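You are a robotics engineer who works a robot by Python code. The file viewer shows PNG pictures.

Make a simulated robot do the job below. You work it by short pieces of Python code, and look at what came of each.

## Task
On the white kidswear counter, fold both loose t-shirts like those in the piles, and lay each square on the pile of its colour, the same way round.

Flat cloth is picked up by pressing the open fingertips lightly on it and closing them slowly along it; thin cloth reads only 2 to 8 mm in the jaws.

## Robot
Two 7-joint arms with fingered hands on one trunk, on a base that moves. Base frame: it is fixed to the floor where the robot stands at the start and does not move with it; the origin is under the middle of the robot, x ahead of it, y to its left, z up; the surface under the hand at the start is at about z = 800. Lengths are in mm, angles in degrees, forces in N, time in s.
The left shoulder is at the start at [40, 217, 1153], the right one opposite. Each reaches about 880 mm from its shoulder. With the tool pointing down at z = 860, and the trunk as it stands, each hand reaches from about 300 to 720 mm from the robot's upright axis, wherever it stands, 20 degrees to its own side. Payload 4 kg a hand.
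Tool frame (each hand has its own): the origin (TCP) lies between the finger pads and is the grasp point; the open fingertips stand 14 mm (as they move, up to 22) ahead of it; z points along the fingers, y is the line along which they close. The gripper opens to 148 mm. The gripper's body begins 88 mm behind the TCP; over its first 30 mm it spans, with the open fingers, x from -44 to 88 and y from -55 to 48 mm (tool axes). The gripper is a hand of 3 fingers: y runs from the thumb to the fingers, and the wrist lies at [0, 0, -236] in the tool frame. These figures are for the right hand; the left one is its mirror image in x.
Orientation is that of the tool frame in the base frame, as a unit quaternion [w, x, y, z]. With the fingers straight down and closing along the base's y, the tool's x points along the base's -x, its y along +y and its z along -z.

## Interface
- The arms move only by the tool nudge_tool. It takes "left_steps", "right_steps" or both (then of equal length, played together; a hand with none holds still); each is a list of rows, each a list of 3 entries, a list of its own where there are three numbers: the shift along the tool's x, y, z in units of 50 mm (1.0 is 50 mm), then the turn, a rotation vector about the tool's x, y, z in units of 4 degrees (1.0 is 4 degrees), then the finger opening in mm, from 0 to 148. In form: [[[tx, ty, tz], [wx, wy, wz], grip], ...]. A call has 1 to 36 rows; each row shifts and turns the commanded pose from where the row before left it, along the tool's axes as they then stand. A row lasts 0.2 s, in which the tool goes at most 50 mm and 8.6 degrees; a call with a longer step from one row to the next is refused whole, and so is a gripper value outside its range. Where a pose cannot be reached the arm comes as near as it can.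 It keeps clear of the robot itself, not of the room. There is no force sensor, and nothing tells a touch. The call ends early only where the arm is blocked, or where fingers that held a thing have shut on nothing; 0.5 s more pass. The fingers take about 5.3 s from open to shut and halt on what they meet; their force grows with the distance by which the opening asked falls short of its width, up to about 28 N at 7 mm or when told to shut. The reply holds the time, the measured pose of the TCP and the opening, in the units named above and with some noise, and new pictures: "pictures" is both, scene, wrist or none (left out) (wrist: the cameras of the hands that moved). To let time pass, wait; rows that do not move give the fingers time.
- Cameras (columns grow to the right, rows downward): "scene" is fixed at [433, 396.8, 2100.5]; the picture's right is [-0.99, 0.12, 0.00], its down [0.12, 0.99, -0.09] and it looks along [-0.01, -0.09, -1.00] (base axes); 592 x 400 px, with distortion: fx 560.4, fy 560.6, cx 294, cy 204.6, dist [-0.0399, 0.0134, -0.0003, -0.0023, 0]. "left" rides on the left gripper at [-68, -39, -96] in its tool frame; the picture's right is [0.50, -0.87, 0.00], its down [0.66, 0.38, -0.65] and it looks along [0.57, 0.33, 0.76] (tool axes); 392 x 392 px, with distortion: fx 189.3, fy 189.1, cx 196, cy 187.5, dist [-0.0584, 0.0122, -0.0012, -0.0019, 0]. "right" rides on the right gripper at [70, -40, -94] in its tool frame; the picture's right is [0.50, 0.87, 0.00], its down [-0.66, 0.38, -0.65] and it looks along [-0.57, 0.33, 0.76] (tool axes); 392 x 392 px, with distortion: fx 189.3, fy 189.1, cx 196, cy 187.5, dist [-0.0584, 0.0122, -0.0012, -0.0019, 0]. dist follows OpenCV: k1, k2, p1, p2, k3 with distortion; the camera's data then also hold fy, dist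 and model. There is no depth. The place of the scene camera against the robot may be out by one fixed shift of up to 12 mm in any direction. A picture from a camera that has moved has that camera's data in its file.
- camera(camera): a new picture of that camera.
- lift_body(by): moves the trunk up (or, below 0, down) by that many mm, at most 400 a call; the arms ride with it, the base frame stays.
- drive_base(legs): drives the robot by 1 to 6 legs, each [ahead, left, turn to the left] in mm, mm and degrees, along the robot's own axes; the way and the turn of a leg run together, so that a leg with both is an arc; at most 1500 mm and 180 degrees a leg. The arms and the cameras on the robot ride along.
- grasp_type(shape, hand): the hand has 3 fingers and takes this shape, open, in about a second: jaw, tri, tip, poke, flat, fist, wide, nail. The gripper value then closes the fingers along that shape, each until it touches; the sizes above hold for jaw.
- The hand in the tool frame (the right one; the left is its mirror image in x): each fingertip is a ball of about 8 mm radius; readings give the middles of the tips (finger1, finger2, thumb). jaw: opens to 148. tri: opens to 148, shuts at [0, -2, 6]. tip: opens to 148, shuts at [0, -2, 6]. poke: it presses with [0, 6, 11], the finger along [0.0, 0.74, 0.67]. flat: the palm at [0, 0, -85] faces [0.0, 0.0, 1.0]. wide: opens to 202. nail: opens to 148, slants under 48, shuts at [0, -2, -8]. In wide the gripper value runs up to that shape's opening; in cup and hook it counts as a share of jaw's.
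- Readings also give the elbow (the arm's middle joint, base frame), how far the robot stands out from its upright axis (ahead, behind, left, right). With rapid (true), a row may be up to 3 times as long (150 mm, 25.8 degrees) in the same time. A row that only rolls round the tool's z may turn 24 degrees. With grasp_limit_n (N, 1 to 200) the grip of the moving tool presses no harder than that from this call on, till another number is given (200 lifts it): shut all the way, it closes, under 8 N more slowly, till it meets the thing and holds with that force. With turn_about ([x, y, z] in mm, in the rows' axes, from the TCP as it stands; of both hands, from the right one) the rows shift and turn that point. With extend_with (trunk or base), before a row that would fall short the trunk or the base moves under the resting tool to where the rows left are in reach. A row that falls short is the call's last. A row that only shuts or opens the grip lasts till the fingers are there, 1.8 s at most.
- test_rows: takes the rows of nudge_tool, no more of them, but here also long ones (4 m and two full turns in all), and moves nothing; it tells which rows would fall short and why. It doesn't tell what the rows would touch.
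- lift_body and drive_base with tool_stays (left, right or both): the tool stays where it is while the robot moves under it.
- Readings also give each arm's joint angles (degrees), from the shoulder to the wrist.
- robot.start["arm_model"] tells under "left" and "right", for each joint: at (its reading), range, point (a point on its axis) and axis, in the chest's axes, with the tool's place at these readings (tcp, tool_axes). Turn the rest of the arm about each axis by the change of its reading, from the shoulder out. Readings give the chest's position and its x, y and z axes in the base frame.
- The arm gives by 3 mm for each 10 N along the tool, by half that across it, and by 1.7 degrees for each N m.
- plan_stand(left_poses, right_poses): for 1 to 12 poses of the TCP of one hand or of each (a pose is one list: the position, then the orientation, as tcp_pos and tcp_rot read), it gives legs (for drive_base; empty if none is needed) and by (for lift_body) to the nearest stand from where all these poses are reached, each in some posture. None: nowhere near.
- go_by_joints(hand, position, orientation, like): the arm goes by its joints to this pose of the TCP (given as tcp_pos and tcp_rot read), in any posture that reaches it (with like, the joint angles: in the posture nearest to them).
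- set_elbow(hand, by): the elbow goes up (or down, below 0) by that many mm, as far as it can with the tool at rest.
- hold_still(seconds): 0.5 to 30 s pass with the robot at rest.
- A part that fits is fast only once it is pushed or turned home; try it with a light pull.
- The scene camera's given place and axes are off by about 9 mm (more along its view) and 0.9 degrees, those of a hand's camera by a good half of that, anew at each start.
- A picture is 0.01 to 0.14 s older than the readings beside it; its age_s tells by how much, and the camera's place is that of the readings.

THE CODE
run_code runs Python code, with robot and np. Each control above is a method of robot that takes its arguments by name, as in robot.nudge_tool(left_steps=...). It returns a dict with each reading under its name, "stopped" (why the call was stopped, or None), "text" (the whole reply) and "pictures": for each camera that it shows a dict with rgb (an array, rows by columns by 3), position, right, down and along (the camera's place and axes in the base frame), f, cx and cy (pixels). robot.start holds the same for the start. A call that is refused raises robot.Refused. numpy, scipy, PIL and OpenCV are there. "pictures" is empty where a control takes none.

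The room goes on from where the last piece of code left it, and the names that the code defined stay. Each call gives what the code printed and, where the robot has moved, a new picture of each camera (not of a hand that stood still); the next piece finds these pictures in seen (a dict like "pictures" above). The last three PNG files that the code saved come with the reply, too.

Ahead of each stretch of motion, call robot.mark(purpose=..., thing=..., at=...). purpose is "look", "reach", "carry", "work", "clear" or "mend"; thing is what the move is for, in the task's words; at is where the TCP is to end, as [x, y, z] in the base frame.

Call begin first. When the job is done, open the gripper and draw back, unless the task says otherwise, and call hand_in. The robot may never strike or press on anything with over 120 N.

Request:
begin()

```text
The code runs in /workdir/runs/start0.
time_s: 0.0
left_tcp_pos: [335.0, 305.5, 1111.2]
left_tcp_rot: [-0.001, -0.001, 1.0, -0.001]
left_opening: 147.9
left_shape: jaw
left_fingertips: [[-71.3, 40.7, 6.0], [71.2, 41.9, 6.4], [0.3, -82.0, 6.1]]
left_joint angles: [120.2, 63.8, -84.9, 124.5, -112.3, 138.0, -76.2]
left_elbow: [201.0, 531.0, 1250.0]
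right_tcp_pos: [452.7, -13.0, 1068.0]
right_tcp_rot: [-0.001, 0.002, 1.0, 0.0]
right_opening: 147.9
right_shape: jaw
right_fingertips: [[71.0, 41.4, 6.2], [-71.0, 40.7, 5.7], [0.2, -82.7, 6.6]]
right_joint angles: [107.2, 15.1, -85.1, 95.8, -113.5, 120.2, 131.7]
right_elbow: [384.0, -283.0, 1262.0]
trunk travel left (down, up): [-323.0, 182.0]
robot x, y, heading: [-0.3, -1.3, -0.2]
stands out: [540.0, 280.0, 600.0, 340.0]
chest position: [4.7, 1.6, 1151.9]
chest axes: [[1.0, 0.0, -0.0041], [0.0, 1.0, -0.0014], [0.0041, 0.0014, 1.0]]
at 0 s; pictures: scene, right, left
```

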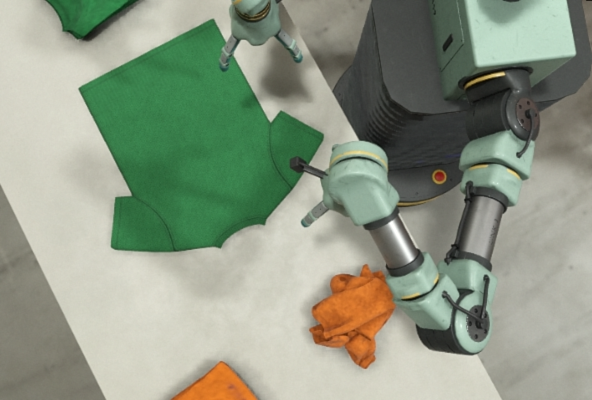

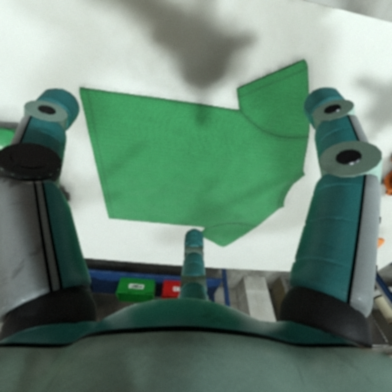

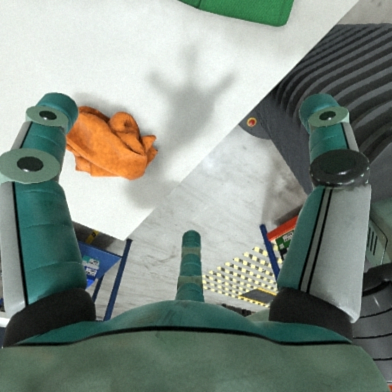

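```python
import numpy as np, cv2, json
from PIL import Image
s=robot.start
print({k:(v if k not in('pictures',) else None) for k,v in s.items()})
for n,p in s['pictures'].items():
    print(n,{k:v for k,v in p.items() if k!='rgb'})
def up(p,name,k=3):
    im=Image.fromarray(p['rgb'].astype(np.uint8)); im=im.resize((im.width*k,im.height*k),Image.LANCZOS); im.save(name)
up(s['pictures']['scene'],'scene0.png',3)
up(s['pictures']['right'],'right0.png',3)
up(s['pictures']['left'],'left0.png',3)
```

```text
{'stopped': None, 'text': 'time_s: 0.0\nleft_tcp_pos: [335.0, 305.5, 1111.2]\nleft_tcp_rot: [-0.001, -0.001, 1.0, -0.001]\nleft_opening: 147.9\nleft_shape: jaw\nleft_fingertips: [[-71.3, 40.7, 6.0], [71.2, 41.9, 6.4], [0.3, -82.0, 6.1]]\nleft_joint angles: [120.2, 63.8, -84.9, 124.5, -112.3, 138.0, -76.2]\nleft_elbow: [201.0, 531.0, 1250.0]\nright_tcp_pos: [452.7, -13.0, 1068.0]\nright_tcp_rot: [-0.001, 0.002, 1.0, 0.0]\nright_opening: 147.9\nright_shape: jaw\nright_fingertips: [[71.0, 41.4, 6.2], [-71.0, 40.7, 5.7], [0.2, -82.7, 6.6]]\nright_joint angles: [107.2, 15.1, -85.1, 95.8, -113.5, 120.2, 131.7]\nright_elbow: [384.0, -283.0, 1262.0]\ntrunk travel left (down, up): [-323.0, 182.0]\nrobot x, y, heading: [-0.3, -1.3, -0.2]\nstands out: [540.0, 280.0, 600.0, 340.0]\nchest position: [4.7, 1.6, 1151.9]\nchest axes: [[1.0, 0.0, -0.0041], [0.0, 1.0, -0.0014], [0.0041, 0.0014, 1.0]]', 'time_s': 0.0, 'left_tcp_pos': [335.0, 305.5, 1111.2], 'left_tcp_rot': [-0.001, -0.001, 1.0, -0.001], 'left_opening': 147.9, 'left_shape': 'jaw', 'left_fingertips': [[-71.3, 40.7, 6.0], [71.2, 41.9, 6.4], [0.3, -82.0, 6.1]], 'left_joint angles': [120.2, 63.8, -84.9, 124.5, -112.3, 138.0, -76.2], 'left_elbow': [201.0, 531.0, 1250.0], 'right_tcp_pos': [452.7, -13.0, 1068.0], 'right_tcp_rot': [-0.001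, 0.002, 1.0, 0.0], 'right_opening': 147.9, 'right_shape': 'jaw', 'right_fingertips': [[71.0, 41.4, 6.2], [-71.0, 40.7, 5.7], [0.2, -82.7, 6.6]], 'right_joint angles': [107.2, 15.1, -85.1, 95.8, -113.5, 120.2, 131.7], 'right_elbow': [384.0, -283.0, 1262.0], 'trunk travel left (down, up)': [-323.0, 182.0], 'robot x, y, heading': [-0.3, -1.3, -0.2], 'stands out': [540.0, 280.0, 600.0, 340.0], 'chest position': [4.7, 1.6, 1151.9], 'chest axes': [[1.0, 0.0, -0.0041], [0.0, 1.0, -0.0014], [0.0041, 0.0014, 1.0]], 'pictures': None, 'arm_model': {'left': {'at': [120.15, 63.78, -84.89, 124.51, -112.3, 137.98, -76.24], 'range': [[-66.0, 170.0], [-23.0, 147.0], [-147.0, 147.0], [2.0, 144.0], [-164.0, 164.0], [-164.0, 164.0], [-172.0, 172.0]], 'point': [[35.3, 144.8, 1.2], [35.3, 214.9, 1.3], [77.1, 313.2, 25.9], [196.3, 529.2, 99.2], [252.1, 466.4, 141.2], [324.2, 301.9, 199.3], [324.6, 302.0, 144.3]], 'axis': [[0.0, -1.0, -0.0014], [-0.5058, -0.0012, 0.8626], [-0.3811, -0.8968, -0.2248], [0.5728, -0.0382, -0.8188], [-0.382, 0.8713, -0.3079], [0.2017, 0.8403, 0.5032], [-0.0071, -0.0019, 1.0]], 'slides': [False, False, False, False, False, False, False], 'tcp': [325.9, 302.3, -36.3], 'tool_axes': [[-1.0, -0.0009, -0.0071], [-0.0009, 1.0, 0.0019], [0.0071, 0.0019, -1.0]]}, 'right': {'at': [107.19, 15.14, -85.15, 95.77, -113.51, 120.16, 131.68], 'range': [[-66.0, 170.0], [-23.0, 147.0], [-147.0, 147.0], [2.0, 144.0], [-164.0, 164.0], [-164.0, 164.0], [-172.0, 172.0]], 'point': [[35.3, -148.1, 0.8], [35.3, -218.2, 0.7], [136.2, -246.9, 32.3], [378.4, -284.8, 110.9], [418.1, -202.4, 131.6], [442.5, -16.7, 156.2], [442.8, -16.5, 101.2]], 'axis': [[0.0, -1.0, -0.0014], [0.2995, 0.0014, -0.9541], [0.921, -0.2616, 0.2887], [-0.3195, -0.083, 0.9439], [0.1292, 0.983, 0.1302], [-0.5704, 0.6502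, -0.5018], [0.0061, 0.0028, -1.0]], 'slides': [False, False, False, False, False, False, False], 'tcp': [443.9, -16.0, -79.5], 'tool_axes': [[-1.0, 0.0037, -0.0061], [0.0036, 1.0, 0.0028], [0.0061, 0.0028, -1.0]]}}}
scene {'position': array([ 433. ,  396.8, 2100.5]), 'right': array([-0.9927,  0.1206,  0.    ]), 'down': array([ 0.1201,  0.9885, -0.0916]), 'along': array([-0.011 , -0.0909, -0.9958]), 'f': 560.4, 'cx': 294.0, 'cy': 204.6, 'fy': 560.6, 'dist': array([-0.0399,  0.0134, -0.0003, -0.0023,  0.    ]), 'model': 'radial', 'age_s': 0.047}
right {'position': array([ 383.3,  -53.2, 1163. ]), 'right': array([-0.4957,  0.8685,  0.0017]), 'down': array([0.6587, 0.3747, 0.6525]), 'along': array([ 0.566 ,  0.3245, -0.7578]), 'f': 189.3, 'cx': 196.0, 'cy': 187.5, 'fy': 189.1, 'dist': array([-0.0584,  0.0122, -0.0012, -0.0019,  0.    ]), 'model': 'radial', 'age_s': 0.019}
left {'position': array([ 404.1,  265.4, 1207.6]), 'right': array([-0.5003, -0.8659,  0.0009]), 'down': array([-0.6544,  0.3789,  0.6545]), 'along': array([-0.567 ,  0.3268, -0.7562]), 'f': 189.3, 'cx': 196.0, 'cy': 187.5, 'fy': 189.1, 'dist': array([-0.0584,  0.0122, -0.0012, -0.0019,  0.    ]), 'model': 'radial', 'age_s': 0.027}
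at 0 s; pictures: scene0.png, right0.png, left0.png
```

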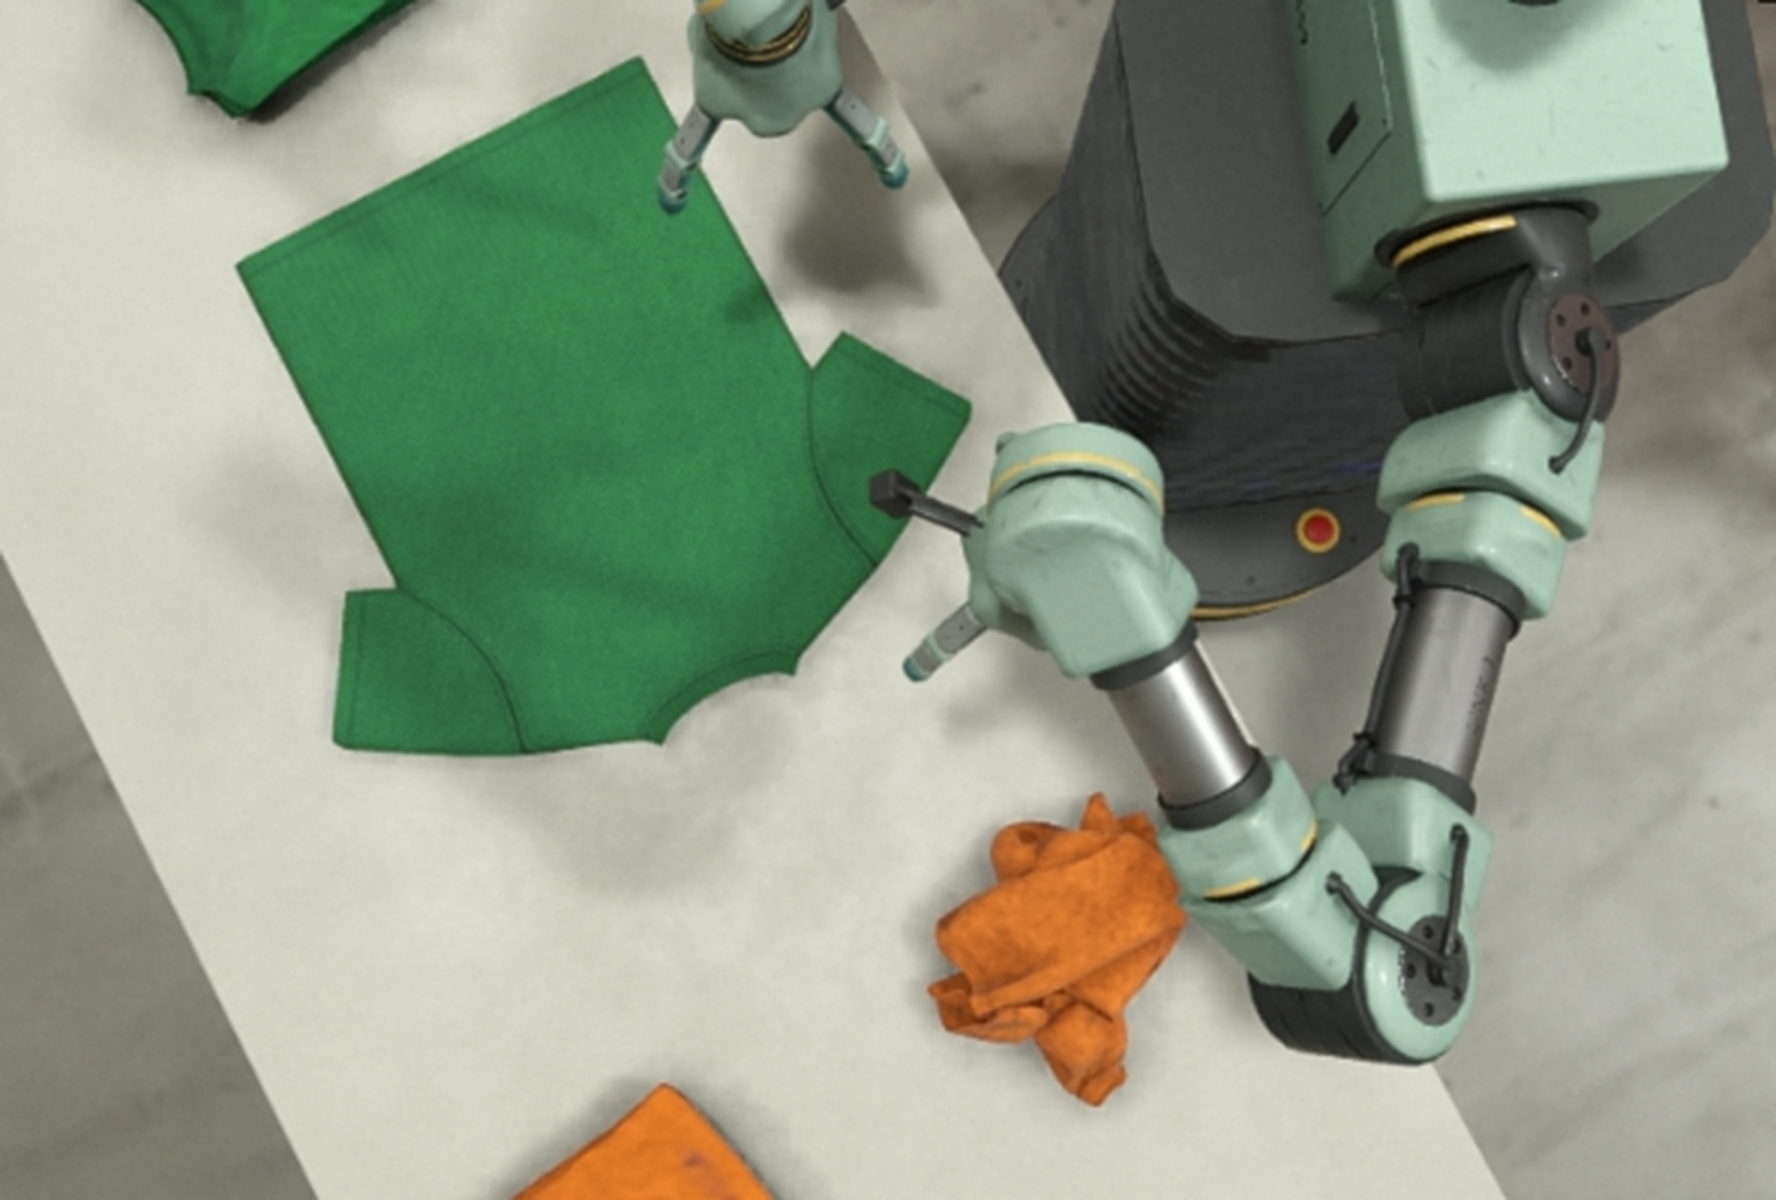

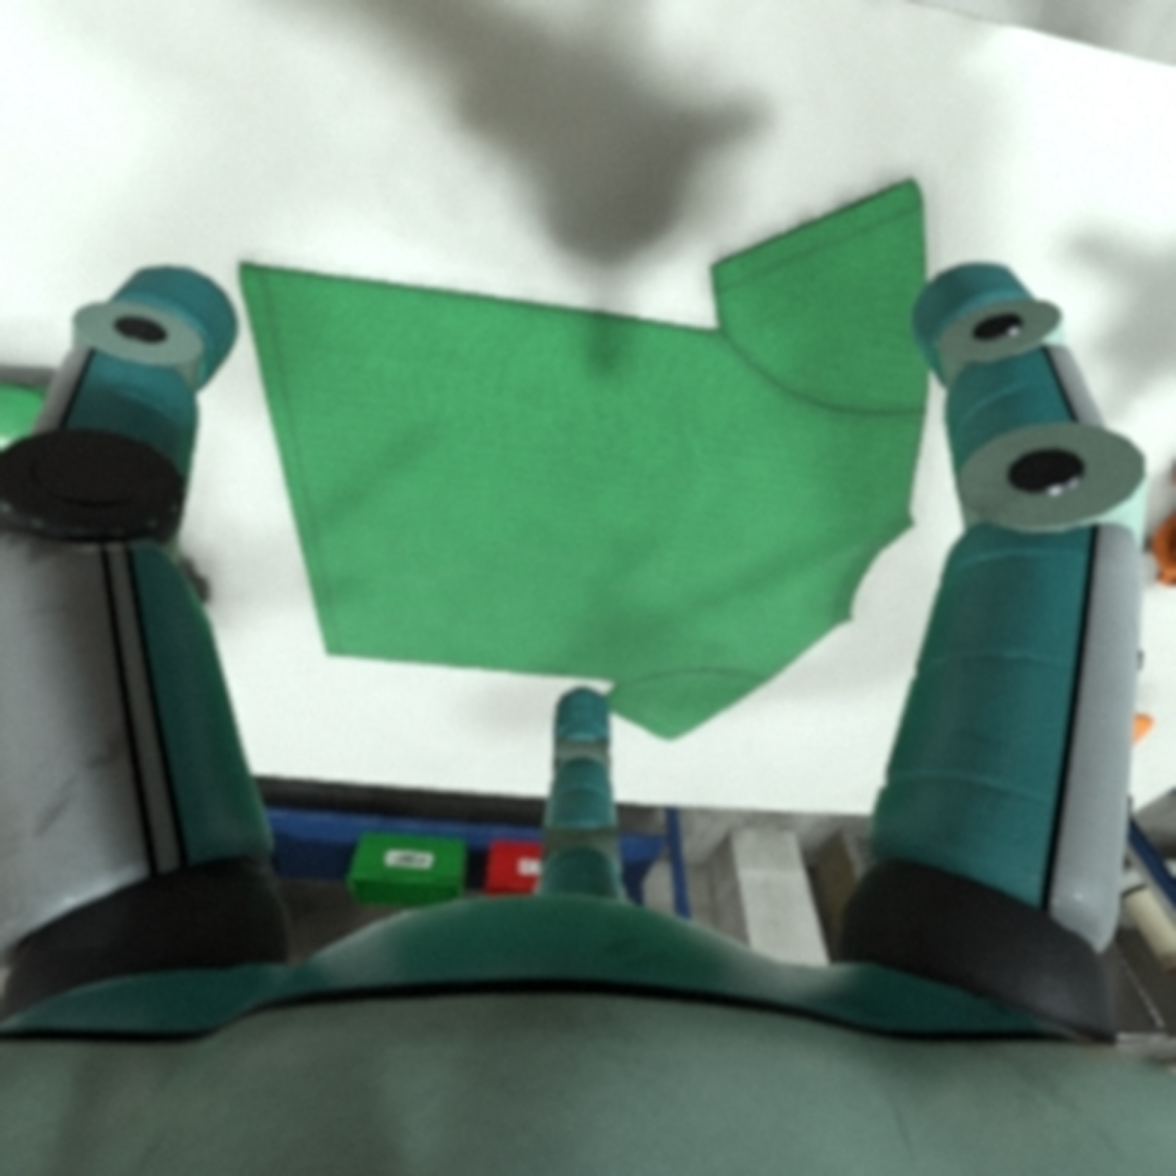

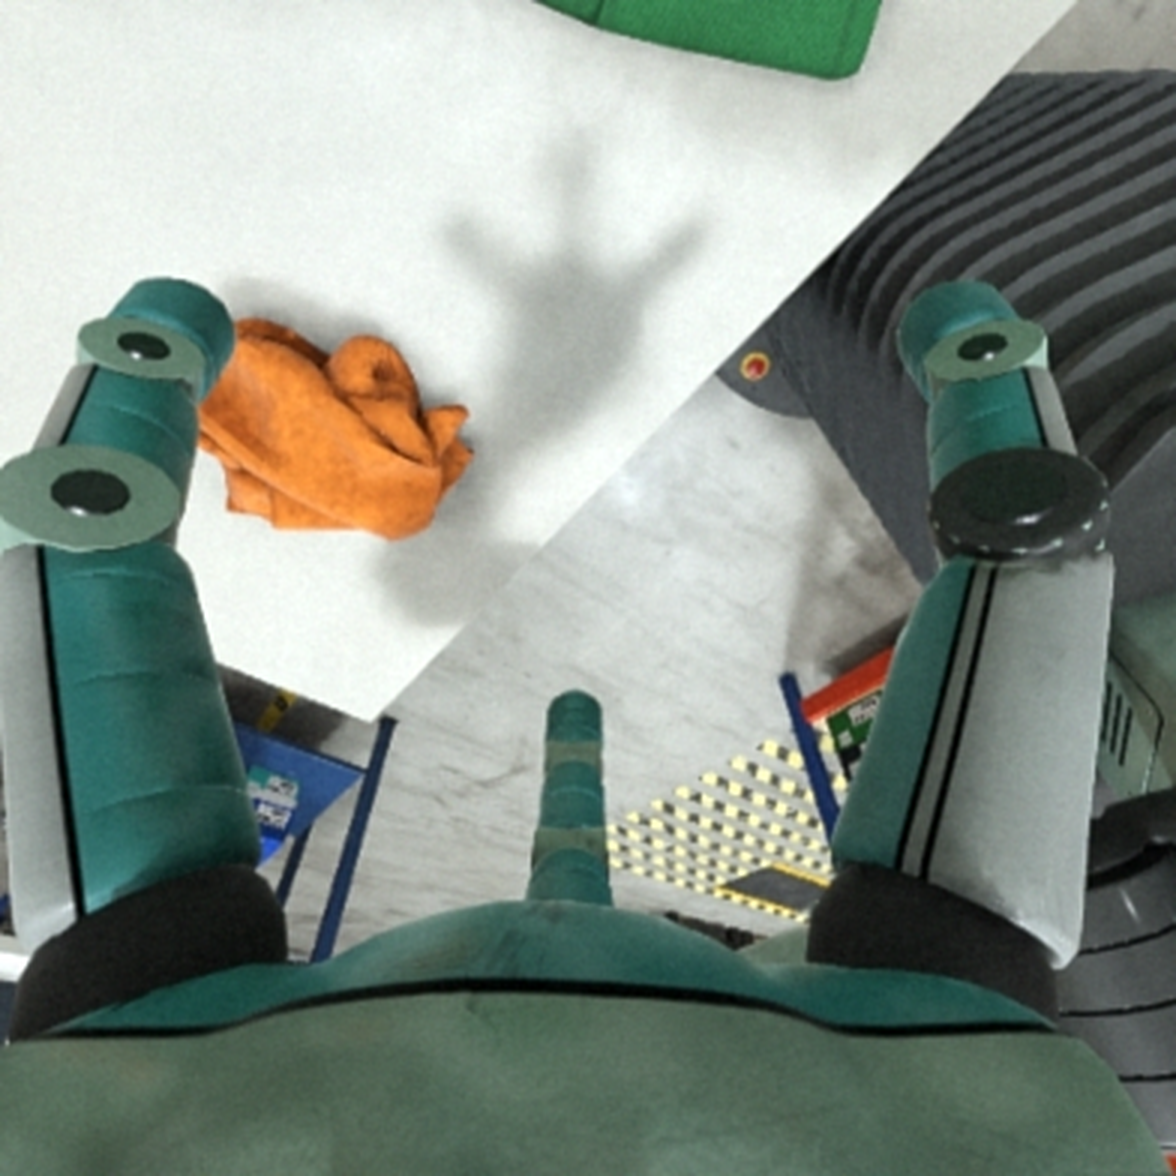

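```python
from scipy.spatial.transform import Rotation as Rot
def Kof(p): return np.array([[p['f'],0,p['cx']],[0,p.get('fy',p['f']),p['cy']],[0,0,1.]])
def ray(p,u,v):
    n=cv2.undistortPointsIter(np.array([[[u,v]]],float),Kof(p),np.array(p['dist'],float),None,None,(3,100,1e-9))[0,0]
    d=np.array(p['along'])+n[0]*np.array(p['right'])+n[1]*np.array(p['down'])
    return d/np.linalg.norm(d)
def bp(p,u,v,z=800):
    d=ray(p,u,v); o=np.array(p['position']); return o+d*(z-o[2])/d[2]
def proj(p,P):
    P=np.asarray(P,float); q=P-np.array(p['position'])
    Z=q@np.array(p['along']); x=(q@np.array(p['right']))/Z; y=(q@np.array(p['down']))/Z
    k1,k2,p1,p2,k3=p['dist']; r2=x*x+y*y; c=1+k1*r2+k2*r2*r2+k3*r2**3
    xd=x*c+2*p1*x*y+p2*(r2+2*x*x); yd=y*c+p1*(r2+2*y*y)+2*p2*x*y
    u=p['f']*xd+p['cx']; v=p.get('fy',p['f'])*yd+p['cy']
    u=np.where((Z>1)&(r2<4),u,-1e3)
    return np.stack([u,v],-1)
def tri(obs):
    A=np.zeros((3,3)); b=np.zeros(3)
    for p,u,v in obs:
        d=ray(p,u,v); M=np.eye(3)-np.outer(d,d); A+=M; b+=M@np.array(p['position'])
    X=np.linalg.solve(A,b)
    res=[np.linalg.norm(np.cross(X-np.array(p['position']),ray(p,u,v))) for p,u,v in obs]
    return X,res
S0=s['pictures']['scene']; R0=s['pictures']['right']; L0=s['pictures']['left']
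def c3(u,v): return ((u+0.5)/3-0.5,(v+0.5)/3-0.5)
pairs={'hemN':((640,57),(241,263)),'hemF':((237,266),(328,653)),'pitN':((811,369),(719,330)),'slvN1':((843,332),(711,266)),'slvN2':((972,406),(917,178)),'neckN':((796,674),(913,524)),'neckF':((661,744),(851,621)),'slvF2':((335,745),(670,741)),'pitF':((398,588),(614,682))}
for k,(a,b) in pairs.items():
    X,r=tri([(S0,*c3(*a)),(R0,*c3(*b))])
    print(k,bp(S0,*c3(*a)).round(),bp(R0,*c3(*b)).round(),X.round(),np.round(r,1))
print('near edge',[bp(S0,*c3(*a)).round() for a in [(845,10),(1000,275),(1075,415),(1435,1068),(1506,1198)]])
print('far edge',[bp(S0,*c3(*a)).round() for a in [(0,550),(318,1198)]])
print('L edge',[bp(L0,*c3(*a)).round() for a in [(1078,0),(376,721),(220,665)]])
print('R edge',[bp(R0,*c3(*a)).round() for a in [(910,0),(1175,68),(255,775),(870,813)]])
print('orange',bp(S0,*c3(1060,950)),'opile',bp(S0,*c3(665,1085),830),'gpile',bp(S0,*c3(240,115),830))
```

```text
hemN [ 558. -193.  800.] [ 552. -193.  800.] [ 559. -199.  786.] [0.5 0.5]
hemF [895. -61. 800.] [884. -64. 800.] [899. -64. 789.] [0.1 0.1]
pitN [451.  78. 800.] [446.  77. 800.] [449.  78. 796.] [2.7 2.7]
slvN1 [423.  52. 800.] [418.  50. 800.] [421.  51. 796.] [2.2 2.2]
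slvN2 [329. 123. 800.] [324. 121. 800.] [326. 122. 798.] [2.9 2.9]
neckN [491. 316. 800.] [487. 311. 800.] [490. 316. 795.] [1.2 1.2]
neckF [601. 357. 800.] [595. 352. 800.] [600. 357. 795.] [1.9 1.9]
slvF2 [851. 327. 800.] [846. 320. 800.] [853. 327. 794.] [0.1 0.1]
pitF [791. 212. 800.] [782. 205. 800.] [793. 211. 791.] [0.8 0.8]
near edge [array([ 390., -212.,  800.]), array([294.,  21., 800.]), array([250., 140., 800.]), array([ 41., 674., 800.]), array([  1., 778., 800.])]
far edge [array([1100.,  144.,  800.]), array([897., 667., 800.])]
L edge [array([310.,  18., 800.]), array([  4., 808., 800.]), array([177., 887., 800.])]
R edge [array([276.,  61., 800.]), array([223., 197., 800.]), array([1180.,  -93.,  800.]), array([864., 684., 800.])]
orange [315.143629   549.91136114 800.        ] opile [621.57456468 609.15559334 830.        ] gpile [ 872.22795082 -171.23583405  830.        ]
at 0 s; pictures: none, as the robot has not moved
```

```python
TH=np.radians(21.4)
U=np.array([np.cos(TH),np.sin(TH),0]); V=np.array([-np.sin(TH),np.cos(TH),0]); Z=np.array([0,0,1.])
def W(u,v,z=800): return U*u+V*v+Z*z
def C(P): P=np.asarray(P,float); return np.array([P@U,P@V,P[2]])
def ortho(p,name=None,ur=(200,1150),vr=(-900,850),z=797,sc=1.0,grid=100,marks=None,interp=cv2.INTER_CUBIC,gain=1.0):
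    us=np.arange(ur[1],ur[0],-1/sc); vs=np.arange(vr[1],vr[0],-1/sc)
    UU,VV=np.meshgrid(us,vs,indexing='ij')
    P=UU[...,None]*U+VV[...,None]*V+Z*z
    uv=proj(p,P).astype(np.float32)
    im=cv2.remap(np.ascontiguousarray(p['rgb'].astype(np.uint8)),uv[...,0],uv[...,1],interp)
    im=np.clip(im.astype(float)*gain,0,255).astype(np.uint8)
    if grid:
        ov=im.copy()
        for u in range(int(np.ceil(ur[0]/grid))*grid,int(ur[1])+1,grid):
            r=int(round((ur[1]-u)*sc)); cv2.line(ov,(0,r),(im.shape[1],r),(0,0,255),1)
        for v in range(int(np.ceil(vr[0]/grid))*grid,int(vr[1])+1,grid):
            c=int(round((vr[1]-v)*sc)); cv2.line(ov,(c,0),(c,im.shape[0]),(0,0,255),1)
        im=cv2.addWeighted(ov,0.25,im,0.75,0)
        for u in range(int(np.ceil(ur[0]/grid))*grid,int(ur[1])+1,grid):
            r=int(round((ur[1]-u)*sc)); cv2.putText(im,str(u),(2,r-2),0,0.45,(0,0,255),1)
        for v in range(int(np.ceil(vr[0]/grid))*grid,int(vr[1])+1,grid):
            c=int(round((vr[1]-v)*sc)); cv2.putText(im,str(v),(c+2,12),0,0.45,(0,0,255),1)
    for m in (marks or []):
        cv2.circle(im,(int((vr[1]-m[1])*sc),int((ur[1]-m[0])*sc)),4,(255,0,255),1)
    if name: Image.fromarray(im).save(name)
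    return im
ortho(S0,'o1.png'); ortho(R0,'o2.png'); ortho(L0,'o3.png')
for k,(a,b) in pairs.items(): print(k,C(bp(S0,*c3(*a),797)).round(),C(bp(R0,*c3(*b),797)).round())
```

```text
hemN [ 449. -384.  797.] [ 445. -382.  797.]
hemF [ 812. -384.  797.] [ 803. -383.  797.]
pitN [449. -93. 797.] [444. -90. 797.]
slvN1 [ 412. -107.  797.] [ 408. -105.  797.]
slvN2 [351.  -6. 797.] [345.  -4. 797.]
neckN [572. 114. 797.] [569. 114. 797.]
neckF [690. 113. 797.] [685. 113. 797.]
slvF2 [913.  -6. 797.] [909.  -9. 797.]
pitF [814. -92. 797.] [807. -94. 797.]
at 0 s; pictures: o1.png, o2.png, o3.png
```

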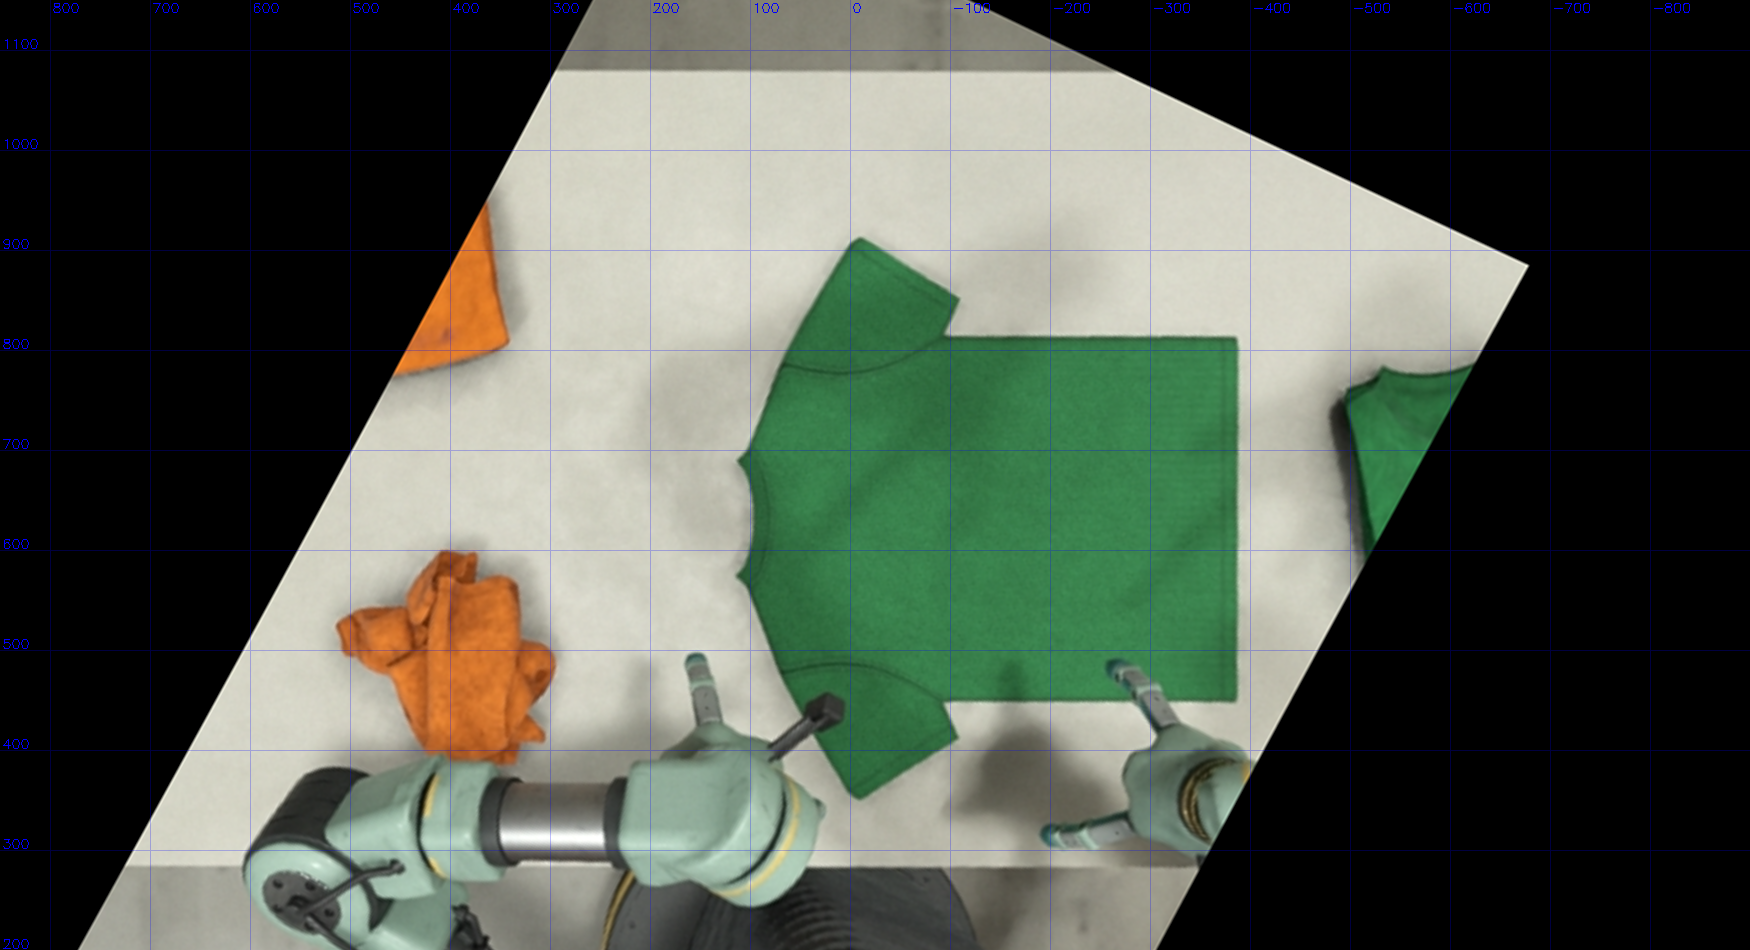

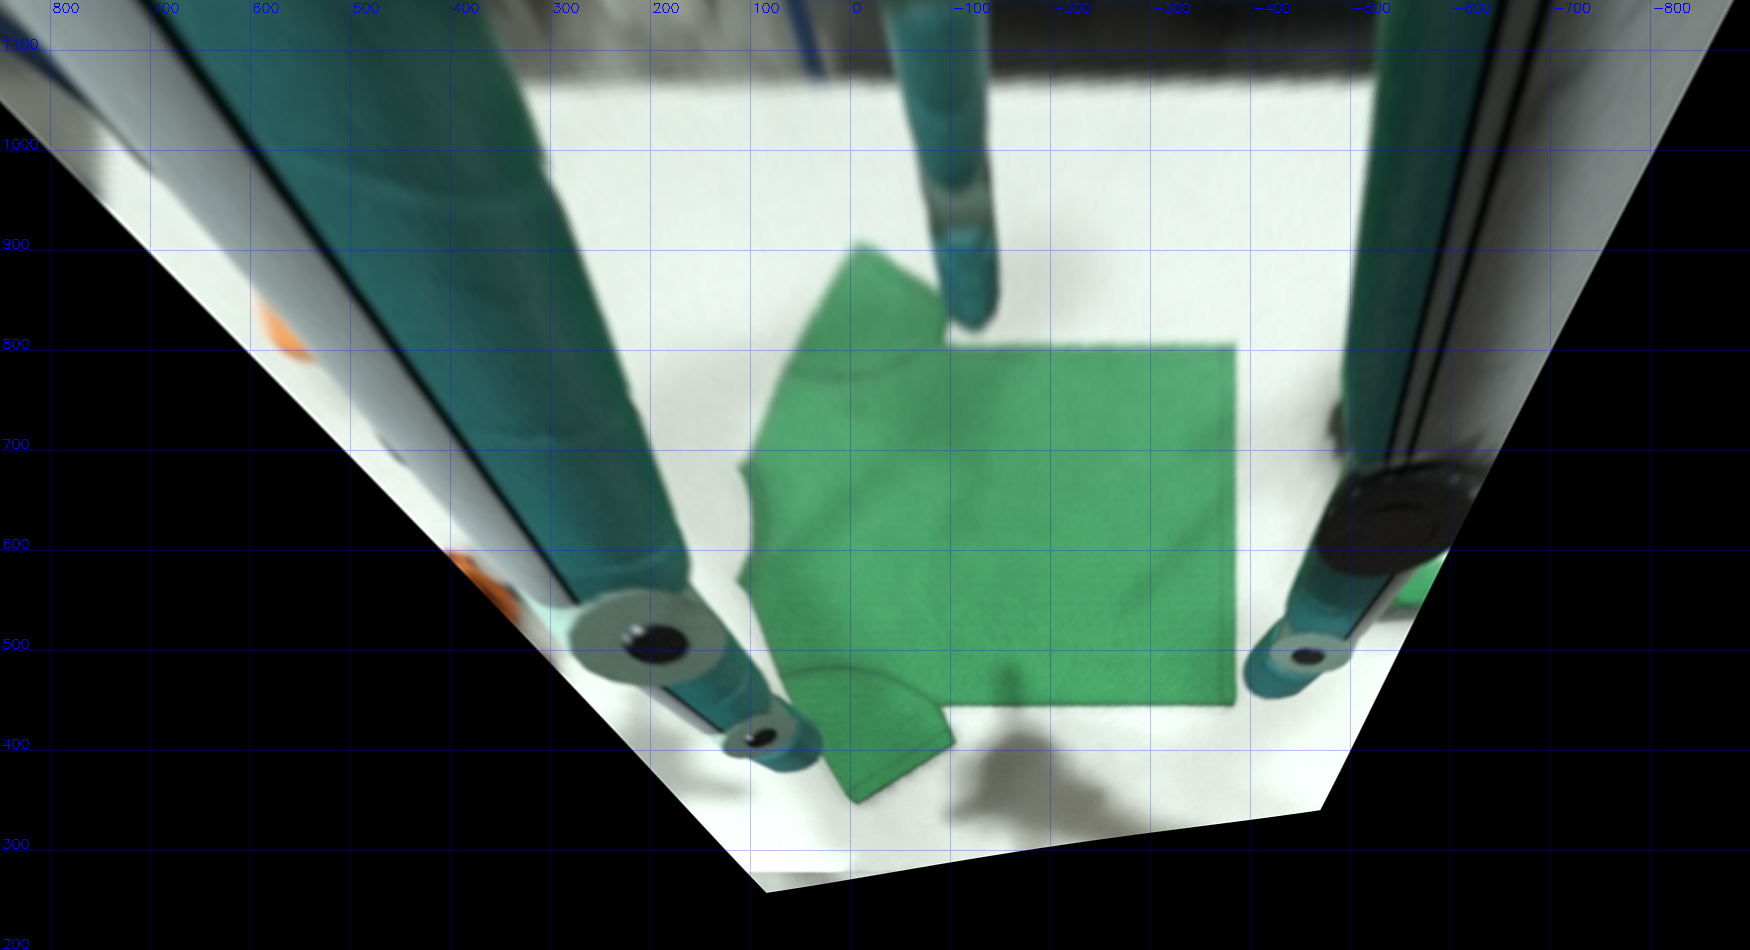

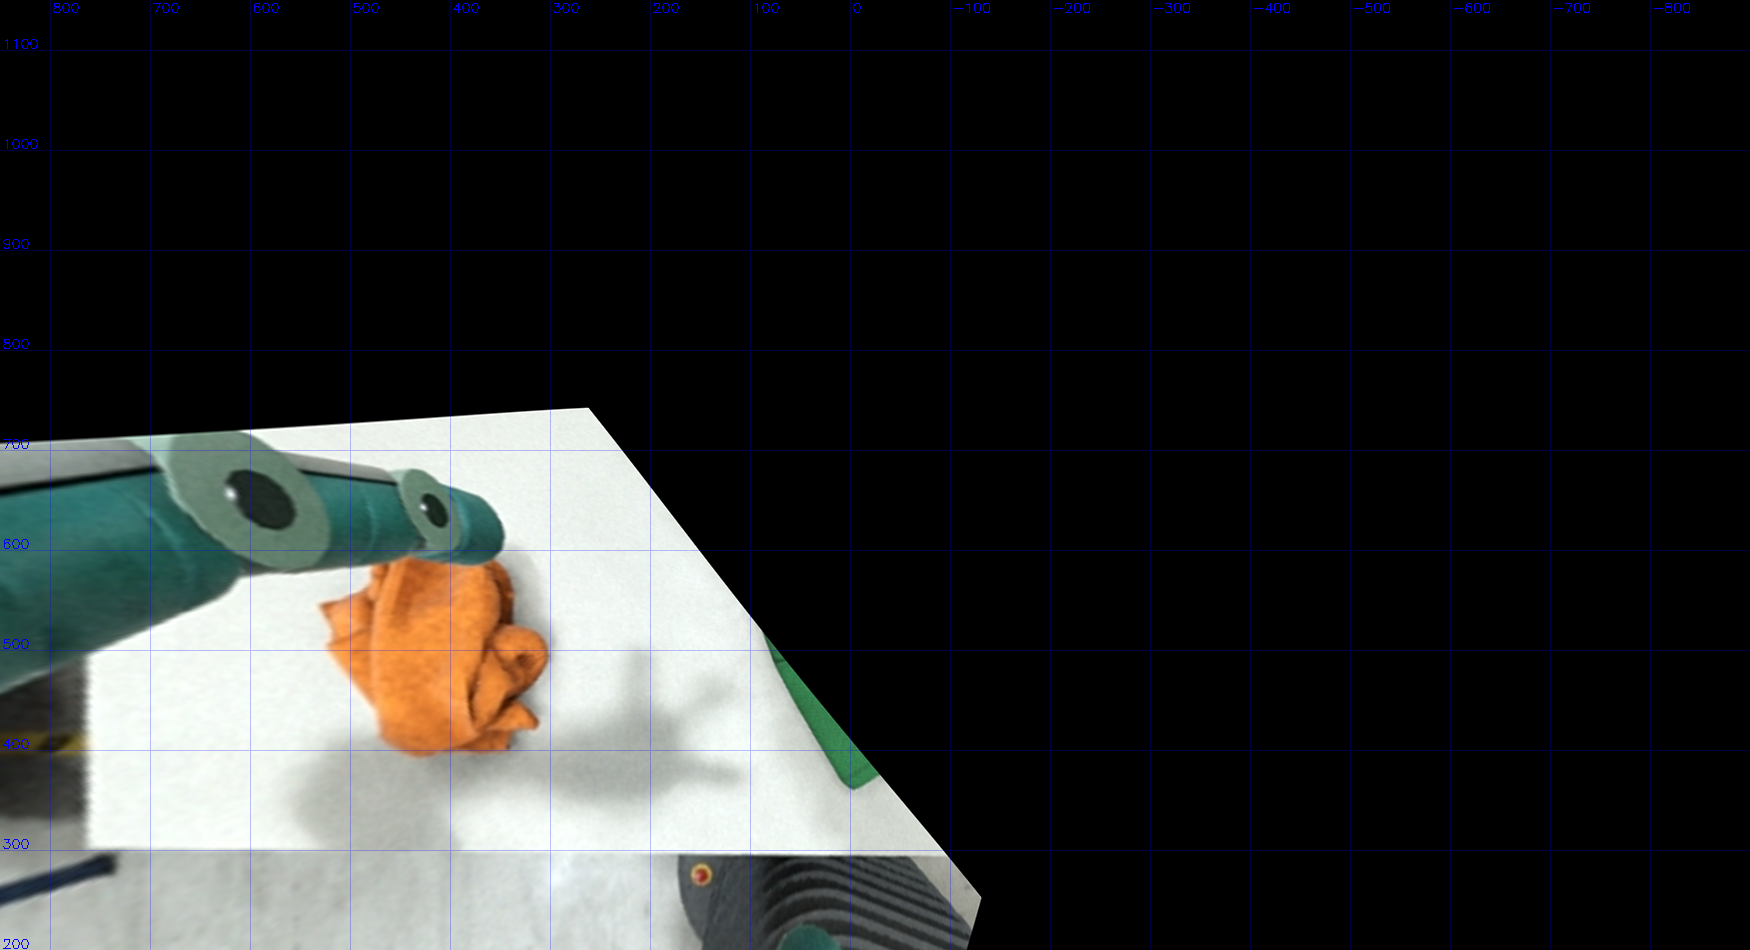

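```python
X,r=tri([(S0,*c3(1317,530)),(L0,*c3(755,366))]); print('estop',X.round(),r)
zb=X[2]
for a in [(1195,618),(1250,613),(1310,595),(1375,565),(1000,272),(1020,235),(1055,198)]:
    P=bp(S0,*c3(*a),zb-30); print(a,P.round(),np.hypot(*P[:2]).round(),C(P).round())
for a in [(718,375),(760,408),(805,418)]:
    P=bp(L0,*c3(*a),zb-30); print('L',a,P.round(),np.hypot(*P[:2]).round(),C(P).round())
ortho(S0,'o1.png',ur=(-400,500),vr=(-450,450),z=zb,gain=1.8)
print([m for m in dir(robot) if not m.startswith('_')])
def R_of(q): return Rot.from_quat([q[1],q[2],q[3],q[0]]).as_matrix()
def q_of(R): q=Rot.from_matrix(R).as_quat(); return [float(q[3]),float(q[0]),float(q[1]),float(q[2])]
m=s['arm_model']
for h in m:
    pts=np.array(m[h]['point']); print(h,np.linalg.norm(np.diff(pts,axis=0),axis=1).round(), np.linalg.norm(pts[3]-pts[1]).round(), np.linalg.norm(pts[5]-pts[3]).round())
```

```text
estop [-89. 194. 208.] [np.float64(7.1191651488593894), np.float64(7.119165148859371)]
(1195, 618) [ 56. 268. 178.] 274.0 [150. 230. 178.]
(1250, 613) [ -8. 270. 178.] 270.0 [ 91. 255. 178.]
(1310, 595) [-80. 258. 178.] 270.0 [ 19. 270. 178.]
(1375, 565) [-161.  233.  178.] 283.0 [-65. 275. 178.]
(1000, 272) [ 227. -163.  178.] 279.0 [ 152. -234.  178.]
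(1020, 235) [ 198. -204.  178.] 284.0 [ 109. -262.  178.]
(1055, 198) [ 151. -244.  178.] 287.0 [  51. -282.  178.]
L (718, 375) [-84. 266. 178.] 279.0 [ 19. 279. 178.]
L (760, 408) [-188.  220.  178.] 289.0 [-95. 273. 178.]
L (805, 418) [-252.  148.  178.] 293.0 [-181.  230.  178.]
['Refused', 'start']
left [ 70. 110. 257.  94. 189.  55.] 366.0 279.0
right [ 70. 110. 257.  94. 189.  55.] 366.0 279.0
at 0 s; pictures: o1.png
```

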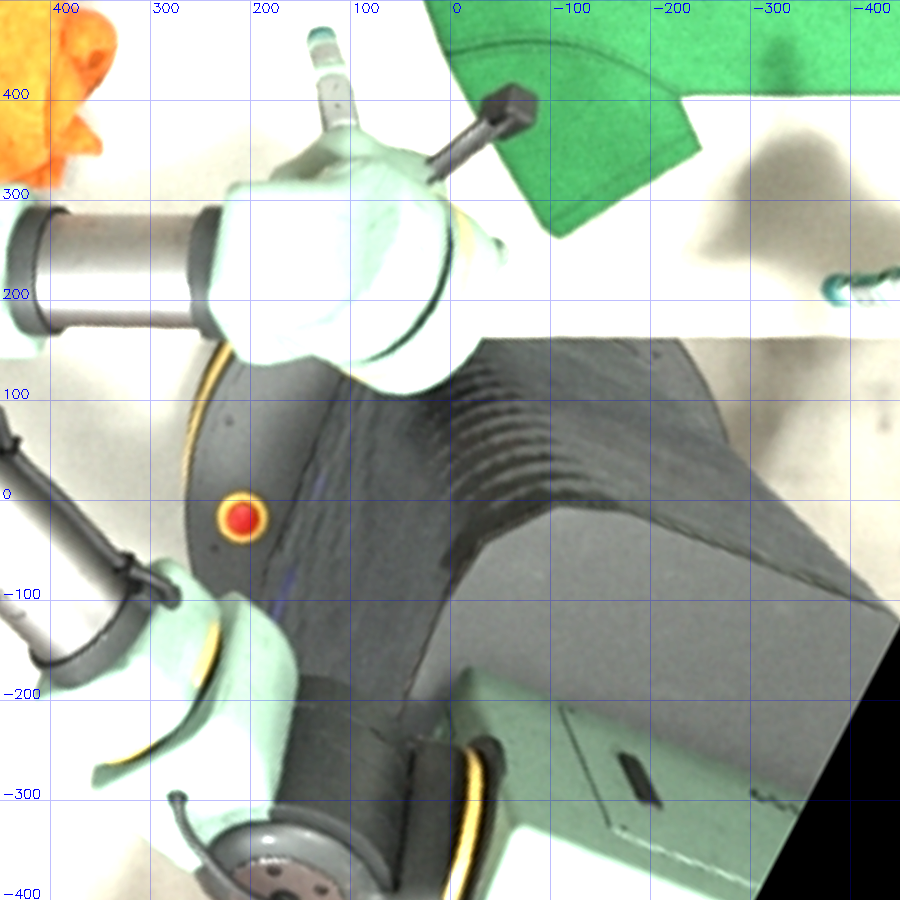

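```python
R_DOWN=np.array([[-1,0,0],[0,1,0],[0,0,-1.]])
def Rz(d): return Rot.from_euler('z',d,degrees=True).as_matrix()
def RT(yaw=0,tilt=0,tdir=0):
    # yaw in counter frame; tilt: finger direction leans by tilt toward counter azimuth tdir (0=+u, 90=+v)
    R=Rz(np.degrees(TH)+yaw)@R_DOWN
    d=np.cos(np.radians(tdir))*U+np.sin(np.radians(tdir))*V
    ax=np.cross(-Z,d)
    return Rot.from_rotvec(ax*np.radians(tilt)).as_matrix()@R
def pose(u,v,z,R): return [float(x) for x in W(u,v,z)]+q_of(R)
for ul,ur in [(650,650),(700,700),(740,740),(780,780),(805,805),(850,805),(900,805)]:
    try:
        r=robot.plan_stand(left_poses=[pose(ul,0,812,RT())],right_poses=[pose(ur,-370,812,RT())])
        print(ul,ur,r.get('text'))
    except Exception as e: print(ul,ur,'ERR',e)
```

```text
650 650 legs: [[150.0, 0.0, 0.0], [0.0, 0.0, 15.0]]
by: -200.0
700 700 legs: [[150.0, 0.0, 0.0], [0.0, 0.0, 15.0]]
by: -200.0
740 740 legs: [[150.0, 0.0, 0.0], [0.0, 0.0, 15.0]]
by: -200.0
780 780 legs: None
by: None
805 805 legs: None
by: None
850 805 legs: None
by: None
900 805 legs: None
by: None
at 0 s; pictures: scene
```

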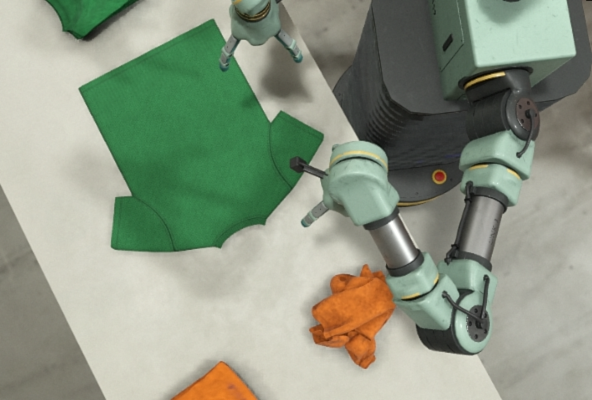

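```python
def ps(lp=None,rp=None):
    kw={}
    if lp: kw['left_poses']=lp
    if rp: kw['right_poses']=rp
    r=robot.plan_stand(**kw)
    legs=r.get('legs')
    if legs is None: return None
    x=np.array([-0.3,-1.3,0]); h=-0.2
    for a,l,t in legs:
        x=x+Rz(h)@np.array([a,l,0]); h+=t
    return legs,r.get('by'),'stand(u,v)',C(x)[:2].round(),'head',round(h-21.4,1)
for (ul,vl,ur,vr) in [(550,0,550,-370),(600,0,600,-370),(760,0,760,-370),(700,500,700,130),(740,500,740,130),(780,500,780,130),(800,200,800,-200),(760,200,760,-200),(700,-400,700,-800),(500,-400,500,-800),(-300,200,-300,-200)]:
    print((ul,vl,ur,vr),ps([pose(ul,vl,812,RT())],[pose(ur,vr,812,RT())]))
for u in (800,850,900,950,1000):
    print(u,ps([pose(u,0,812,RT())],None))
```

```text
(550, 0, 550, -370) ([[75.0, -75.0, 0.0], [0.0, 0.0, 15.0]], 0.0, 'stand(u,v)', array([ 41., -98.]), 'head', -6.6)
(600, 0, 600, -370) ([[150.0, 0.0, 0.0], [0.0, 0.0, 15.0]], -200.0, 'stand(u,v)', array([139., -56.]), 'head', -6.6)
(760, 0, 760, -370) None
(700, 500, 700, 130) ([[75.0, 225.0, 0.0], [0.0, 0.0, 15.0]], -200.0, 'stand(u,v)', array([152., 180.]), 'head', -6.6)
(740, 500, 740, 130) ([[75.0, 225.0, 0.0], [0.0, 0.0, 15.0]], -200.0, 'stand(u,v)', array([152., 180.]), 'head', -6.6)
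(780, 500, 780, 130) None
(800, 200, 800, -200) None
(760, 200, 760, -200) None
(700, -400, 700, -800) ([[300.0, -375.0, 0.0], [0.0, 0.0, 15.0]], -200.0, 'stand(u,v)', array([ 140., -460.]), 'head', -6.6)
(500, -400, 500, -800) ([[225.0, -300.0, 0.0]], -200.0, 'stand(u,v)', array([  98., -363.]), 'head', -21.6)
(-300, 200, -300, -200) ([], 0.0, 'stand(u,v)', array([-1., -1.]), 'head', -21.6)
800 ([[75.0, 0.0, 0.0], [0.0, 0.0, -60.0]], 0.0, 'stand(u,v)', array([ 69., -29.]), 'head', -81.6)
850 ([[75.0, 75.0, 0.0], [0.0, 0.0, -60.0]], -200.0, 'stand(u,v)', array([97., 41.]), 'head', -81.6)
900 ([[75.0, 75.0, 0.0], [0.0, 0.0, -60.0]], -200.0, 'stand(u,v)', array([97., 41.]), 'head', -81.6)
950 None
1000 ([[1200.0, 675.0, 0.0], [0.0, 0.0, 60.0]], 0.0, 'stand(u,v)', array([1363.,  185.]), 'head', 38.4)
at 0 s; pictures: scene
```

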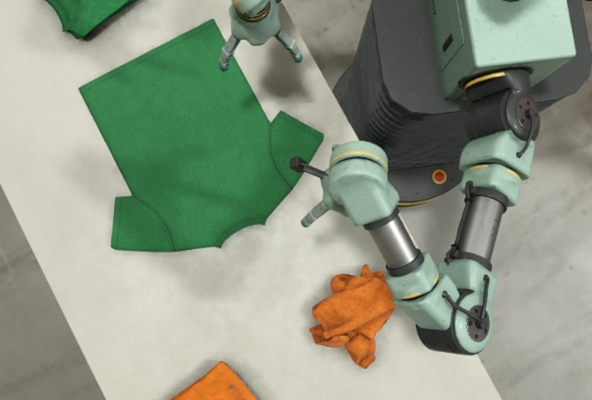

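```python
for z in (1150,1200,1250,1300):
    print(z,bp(S0,*c3(1425,198),z).round(),bp(S0,*c3(1727,165),z).round())
for z in (750,800,850,900,950,1000):
    print(z,'chest bottom',bp(S0,*c3(1340,300),z).round(),'box',[bp(S0,*c3(*a),z).round()[:2] for a in [(1118,10),(1150,245),(1178,297),(1228,337),(1640,325),(1735,275),(1772,215)]])
```

```text
1150 [  78.  105. 1150.] [-105.  106. 1150.]
1200 [  96.  121. 1200.] [ -77.  121. 1200.]
1250 [ 115.  136. 1250.] [ -49.  136. 1250.]
1300 [ 134.  151. 1300.] [ -20.  152. 1300.]
750 chest bottom [ 12.  60. 750.] box [array([ 160., -209.]), array([162.,  -4.]), array([145.,  42.]), array([109.,  80.]), array([-234.,  110.]), array([-322.,   77.]), array([-362.,   30.])]
800 chest bottom [ 27.  73. 800.] box [array([ 170., -186.]), array([172.,  11.]), array([156.,  55.]), array([121.,  92.]), array([-210.,  121.]), array([-294.,   89.]), array([-333.,   44.])]
850 chest bottom [ 43.  85. 850.] box [array([ 180., -164.]), array([182.,  25.]), array([166.,  68.]), array([133., 104.]), array([-185.,  131.]), array([-266.,  101.]), array([-303.,   57.])]
900 chest bottom [ 59.  98. 900.] box [array([ 191., -141.]), array([192.,  40.]), array([177.,  81.]), array([145., 115.]), array([-160.,  142.]), array([-238.,  113.]), array([-274.,   71.])]
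950 chest bottom [ 74. 110. 950.] box [array([ 201., -119.]), array([202.,  55.]), array([188.,  95.]), array([157., 127.]), array([-136.,  153.]), array([-210.,  125.]), array([-245.,   84.])]
1000 chest bottom [  90.  123. 1000.] box [array([211., -97.]), array([212.,  70.]), array([198., 108.]), array([169., 139.]), array([-111.,  163.]), array([-182.,  136.]), array([-215.,   98.])]
at 0 s; pictures: none, as the robot has not moved
```

```python
def bpx(p,u,v,x):
    d=ray(p,u,v); o=np.array(p['position']); return o+d*(x-o[0])/d[0]
for x in (60,80,100):
    print(x,[bpx(L0,*c3(*a),x).round() for a in [(1114,610),(1175,596)]],[bpx(S0,*c3(*a),x).round() for a in [(1290,50),(1335,293)]])
for z in (850,900,950,1000):
    print(z,[bp(L0,*c3(*a),z).round() for a in [(1118,468),(1175,418),(925,585),(905,520)]])
im=Image.fromarray(L0['rgb'].astype(np.uint8)).crop((230,0,392,300)).resize((810,1500),Image.LANCZOS)
Image.fromarray(np.clip(np.array(im)*1.6,0,255).astype(np.uint8)).save('a.png')
im=Image.fromarray(S0['rgb'].astype(np.uint8)).crop((320,0,592,220)).resize((1360,1100),Image.LANCZOS)
Image.fromarray(np.clip(np.array(im)*1.7,0,255).astype(np.uint8)).save('b.png')
```

```text
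60 [array([ 60., 116., 991.]), array([ 60.,  87., 995.])] [array([  60., -105.,  877.]), array([ 60.,  91., 895.])]
80 [array([  80.,  124., 1004.]), array([  80.,   97., 1007.])] [array([ 80., -78., 943.]), array([ 80., 107., 960.])]
100 [array([ 100.,  133., 1017.]), array([ 100.,  108., 1020.])] [array([ 100.,  -51., 1008.]), array([ 100.,  124., 1024.])]
850 [array([ 17.,  23., 850.]), array([ 44., -13., 850.]), array([-35., 176., 850.]), array([ 49., 179., 850.])]
900 [array([ 71.,  57., 900.]), array([ 94.,  26., 900.]), array([ 27., 188., 900.]), array([ 99., 191., 900.])]
950 [array([125.,  91., 950.]), array([145.,  65., 950.]), array([ 88., 201., 950.]), array([148., 203., 950.])]
1000 [array([ 179.,  125., 1000.]), array([ 195.,  104., 1000.]), array([ 149.,  213., 1000.]), array([ 198.,  215., 1000.])]
at 0 s; pictures: a.png, b.png
```

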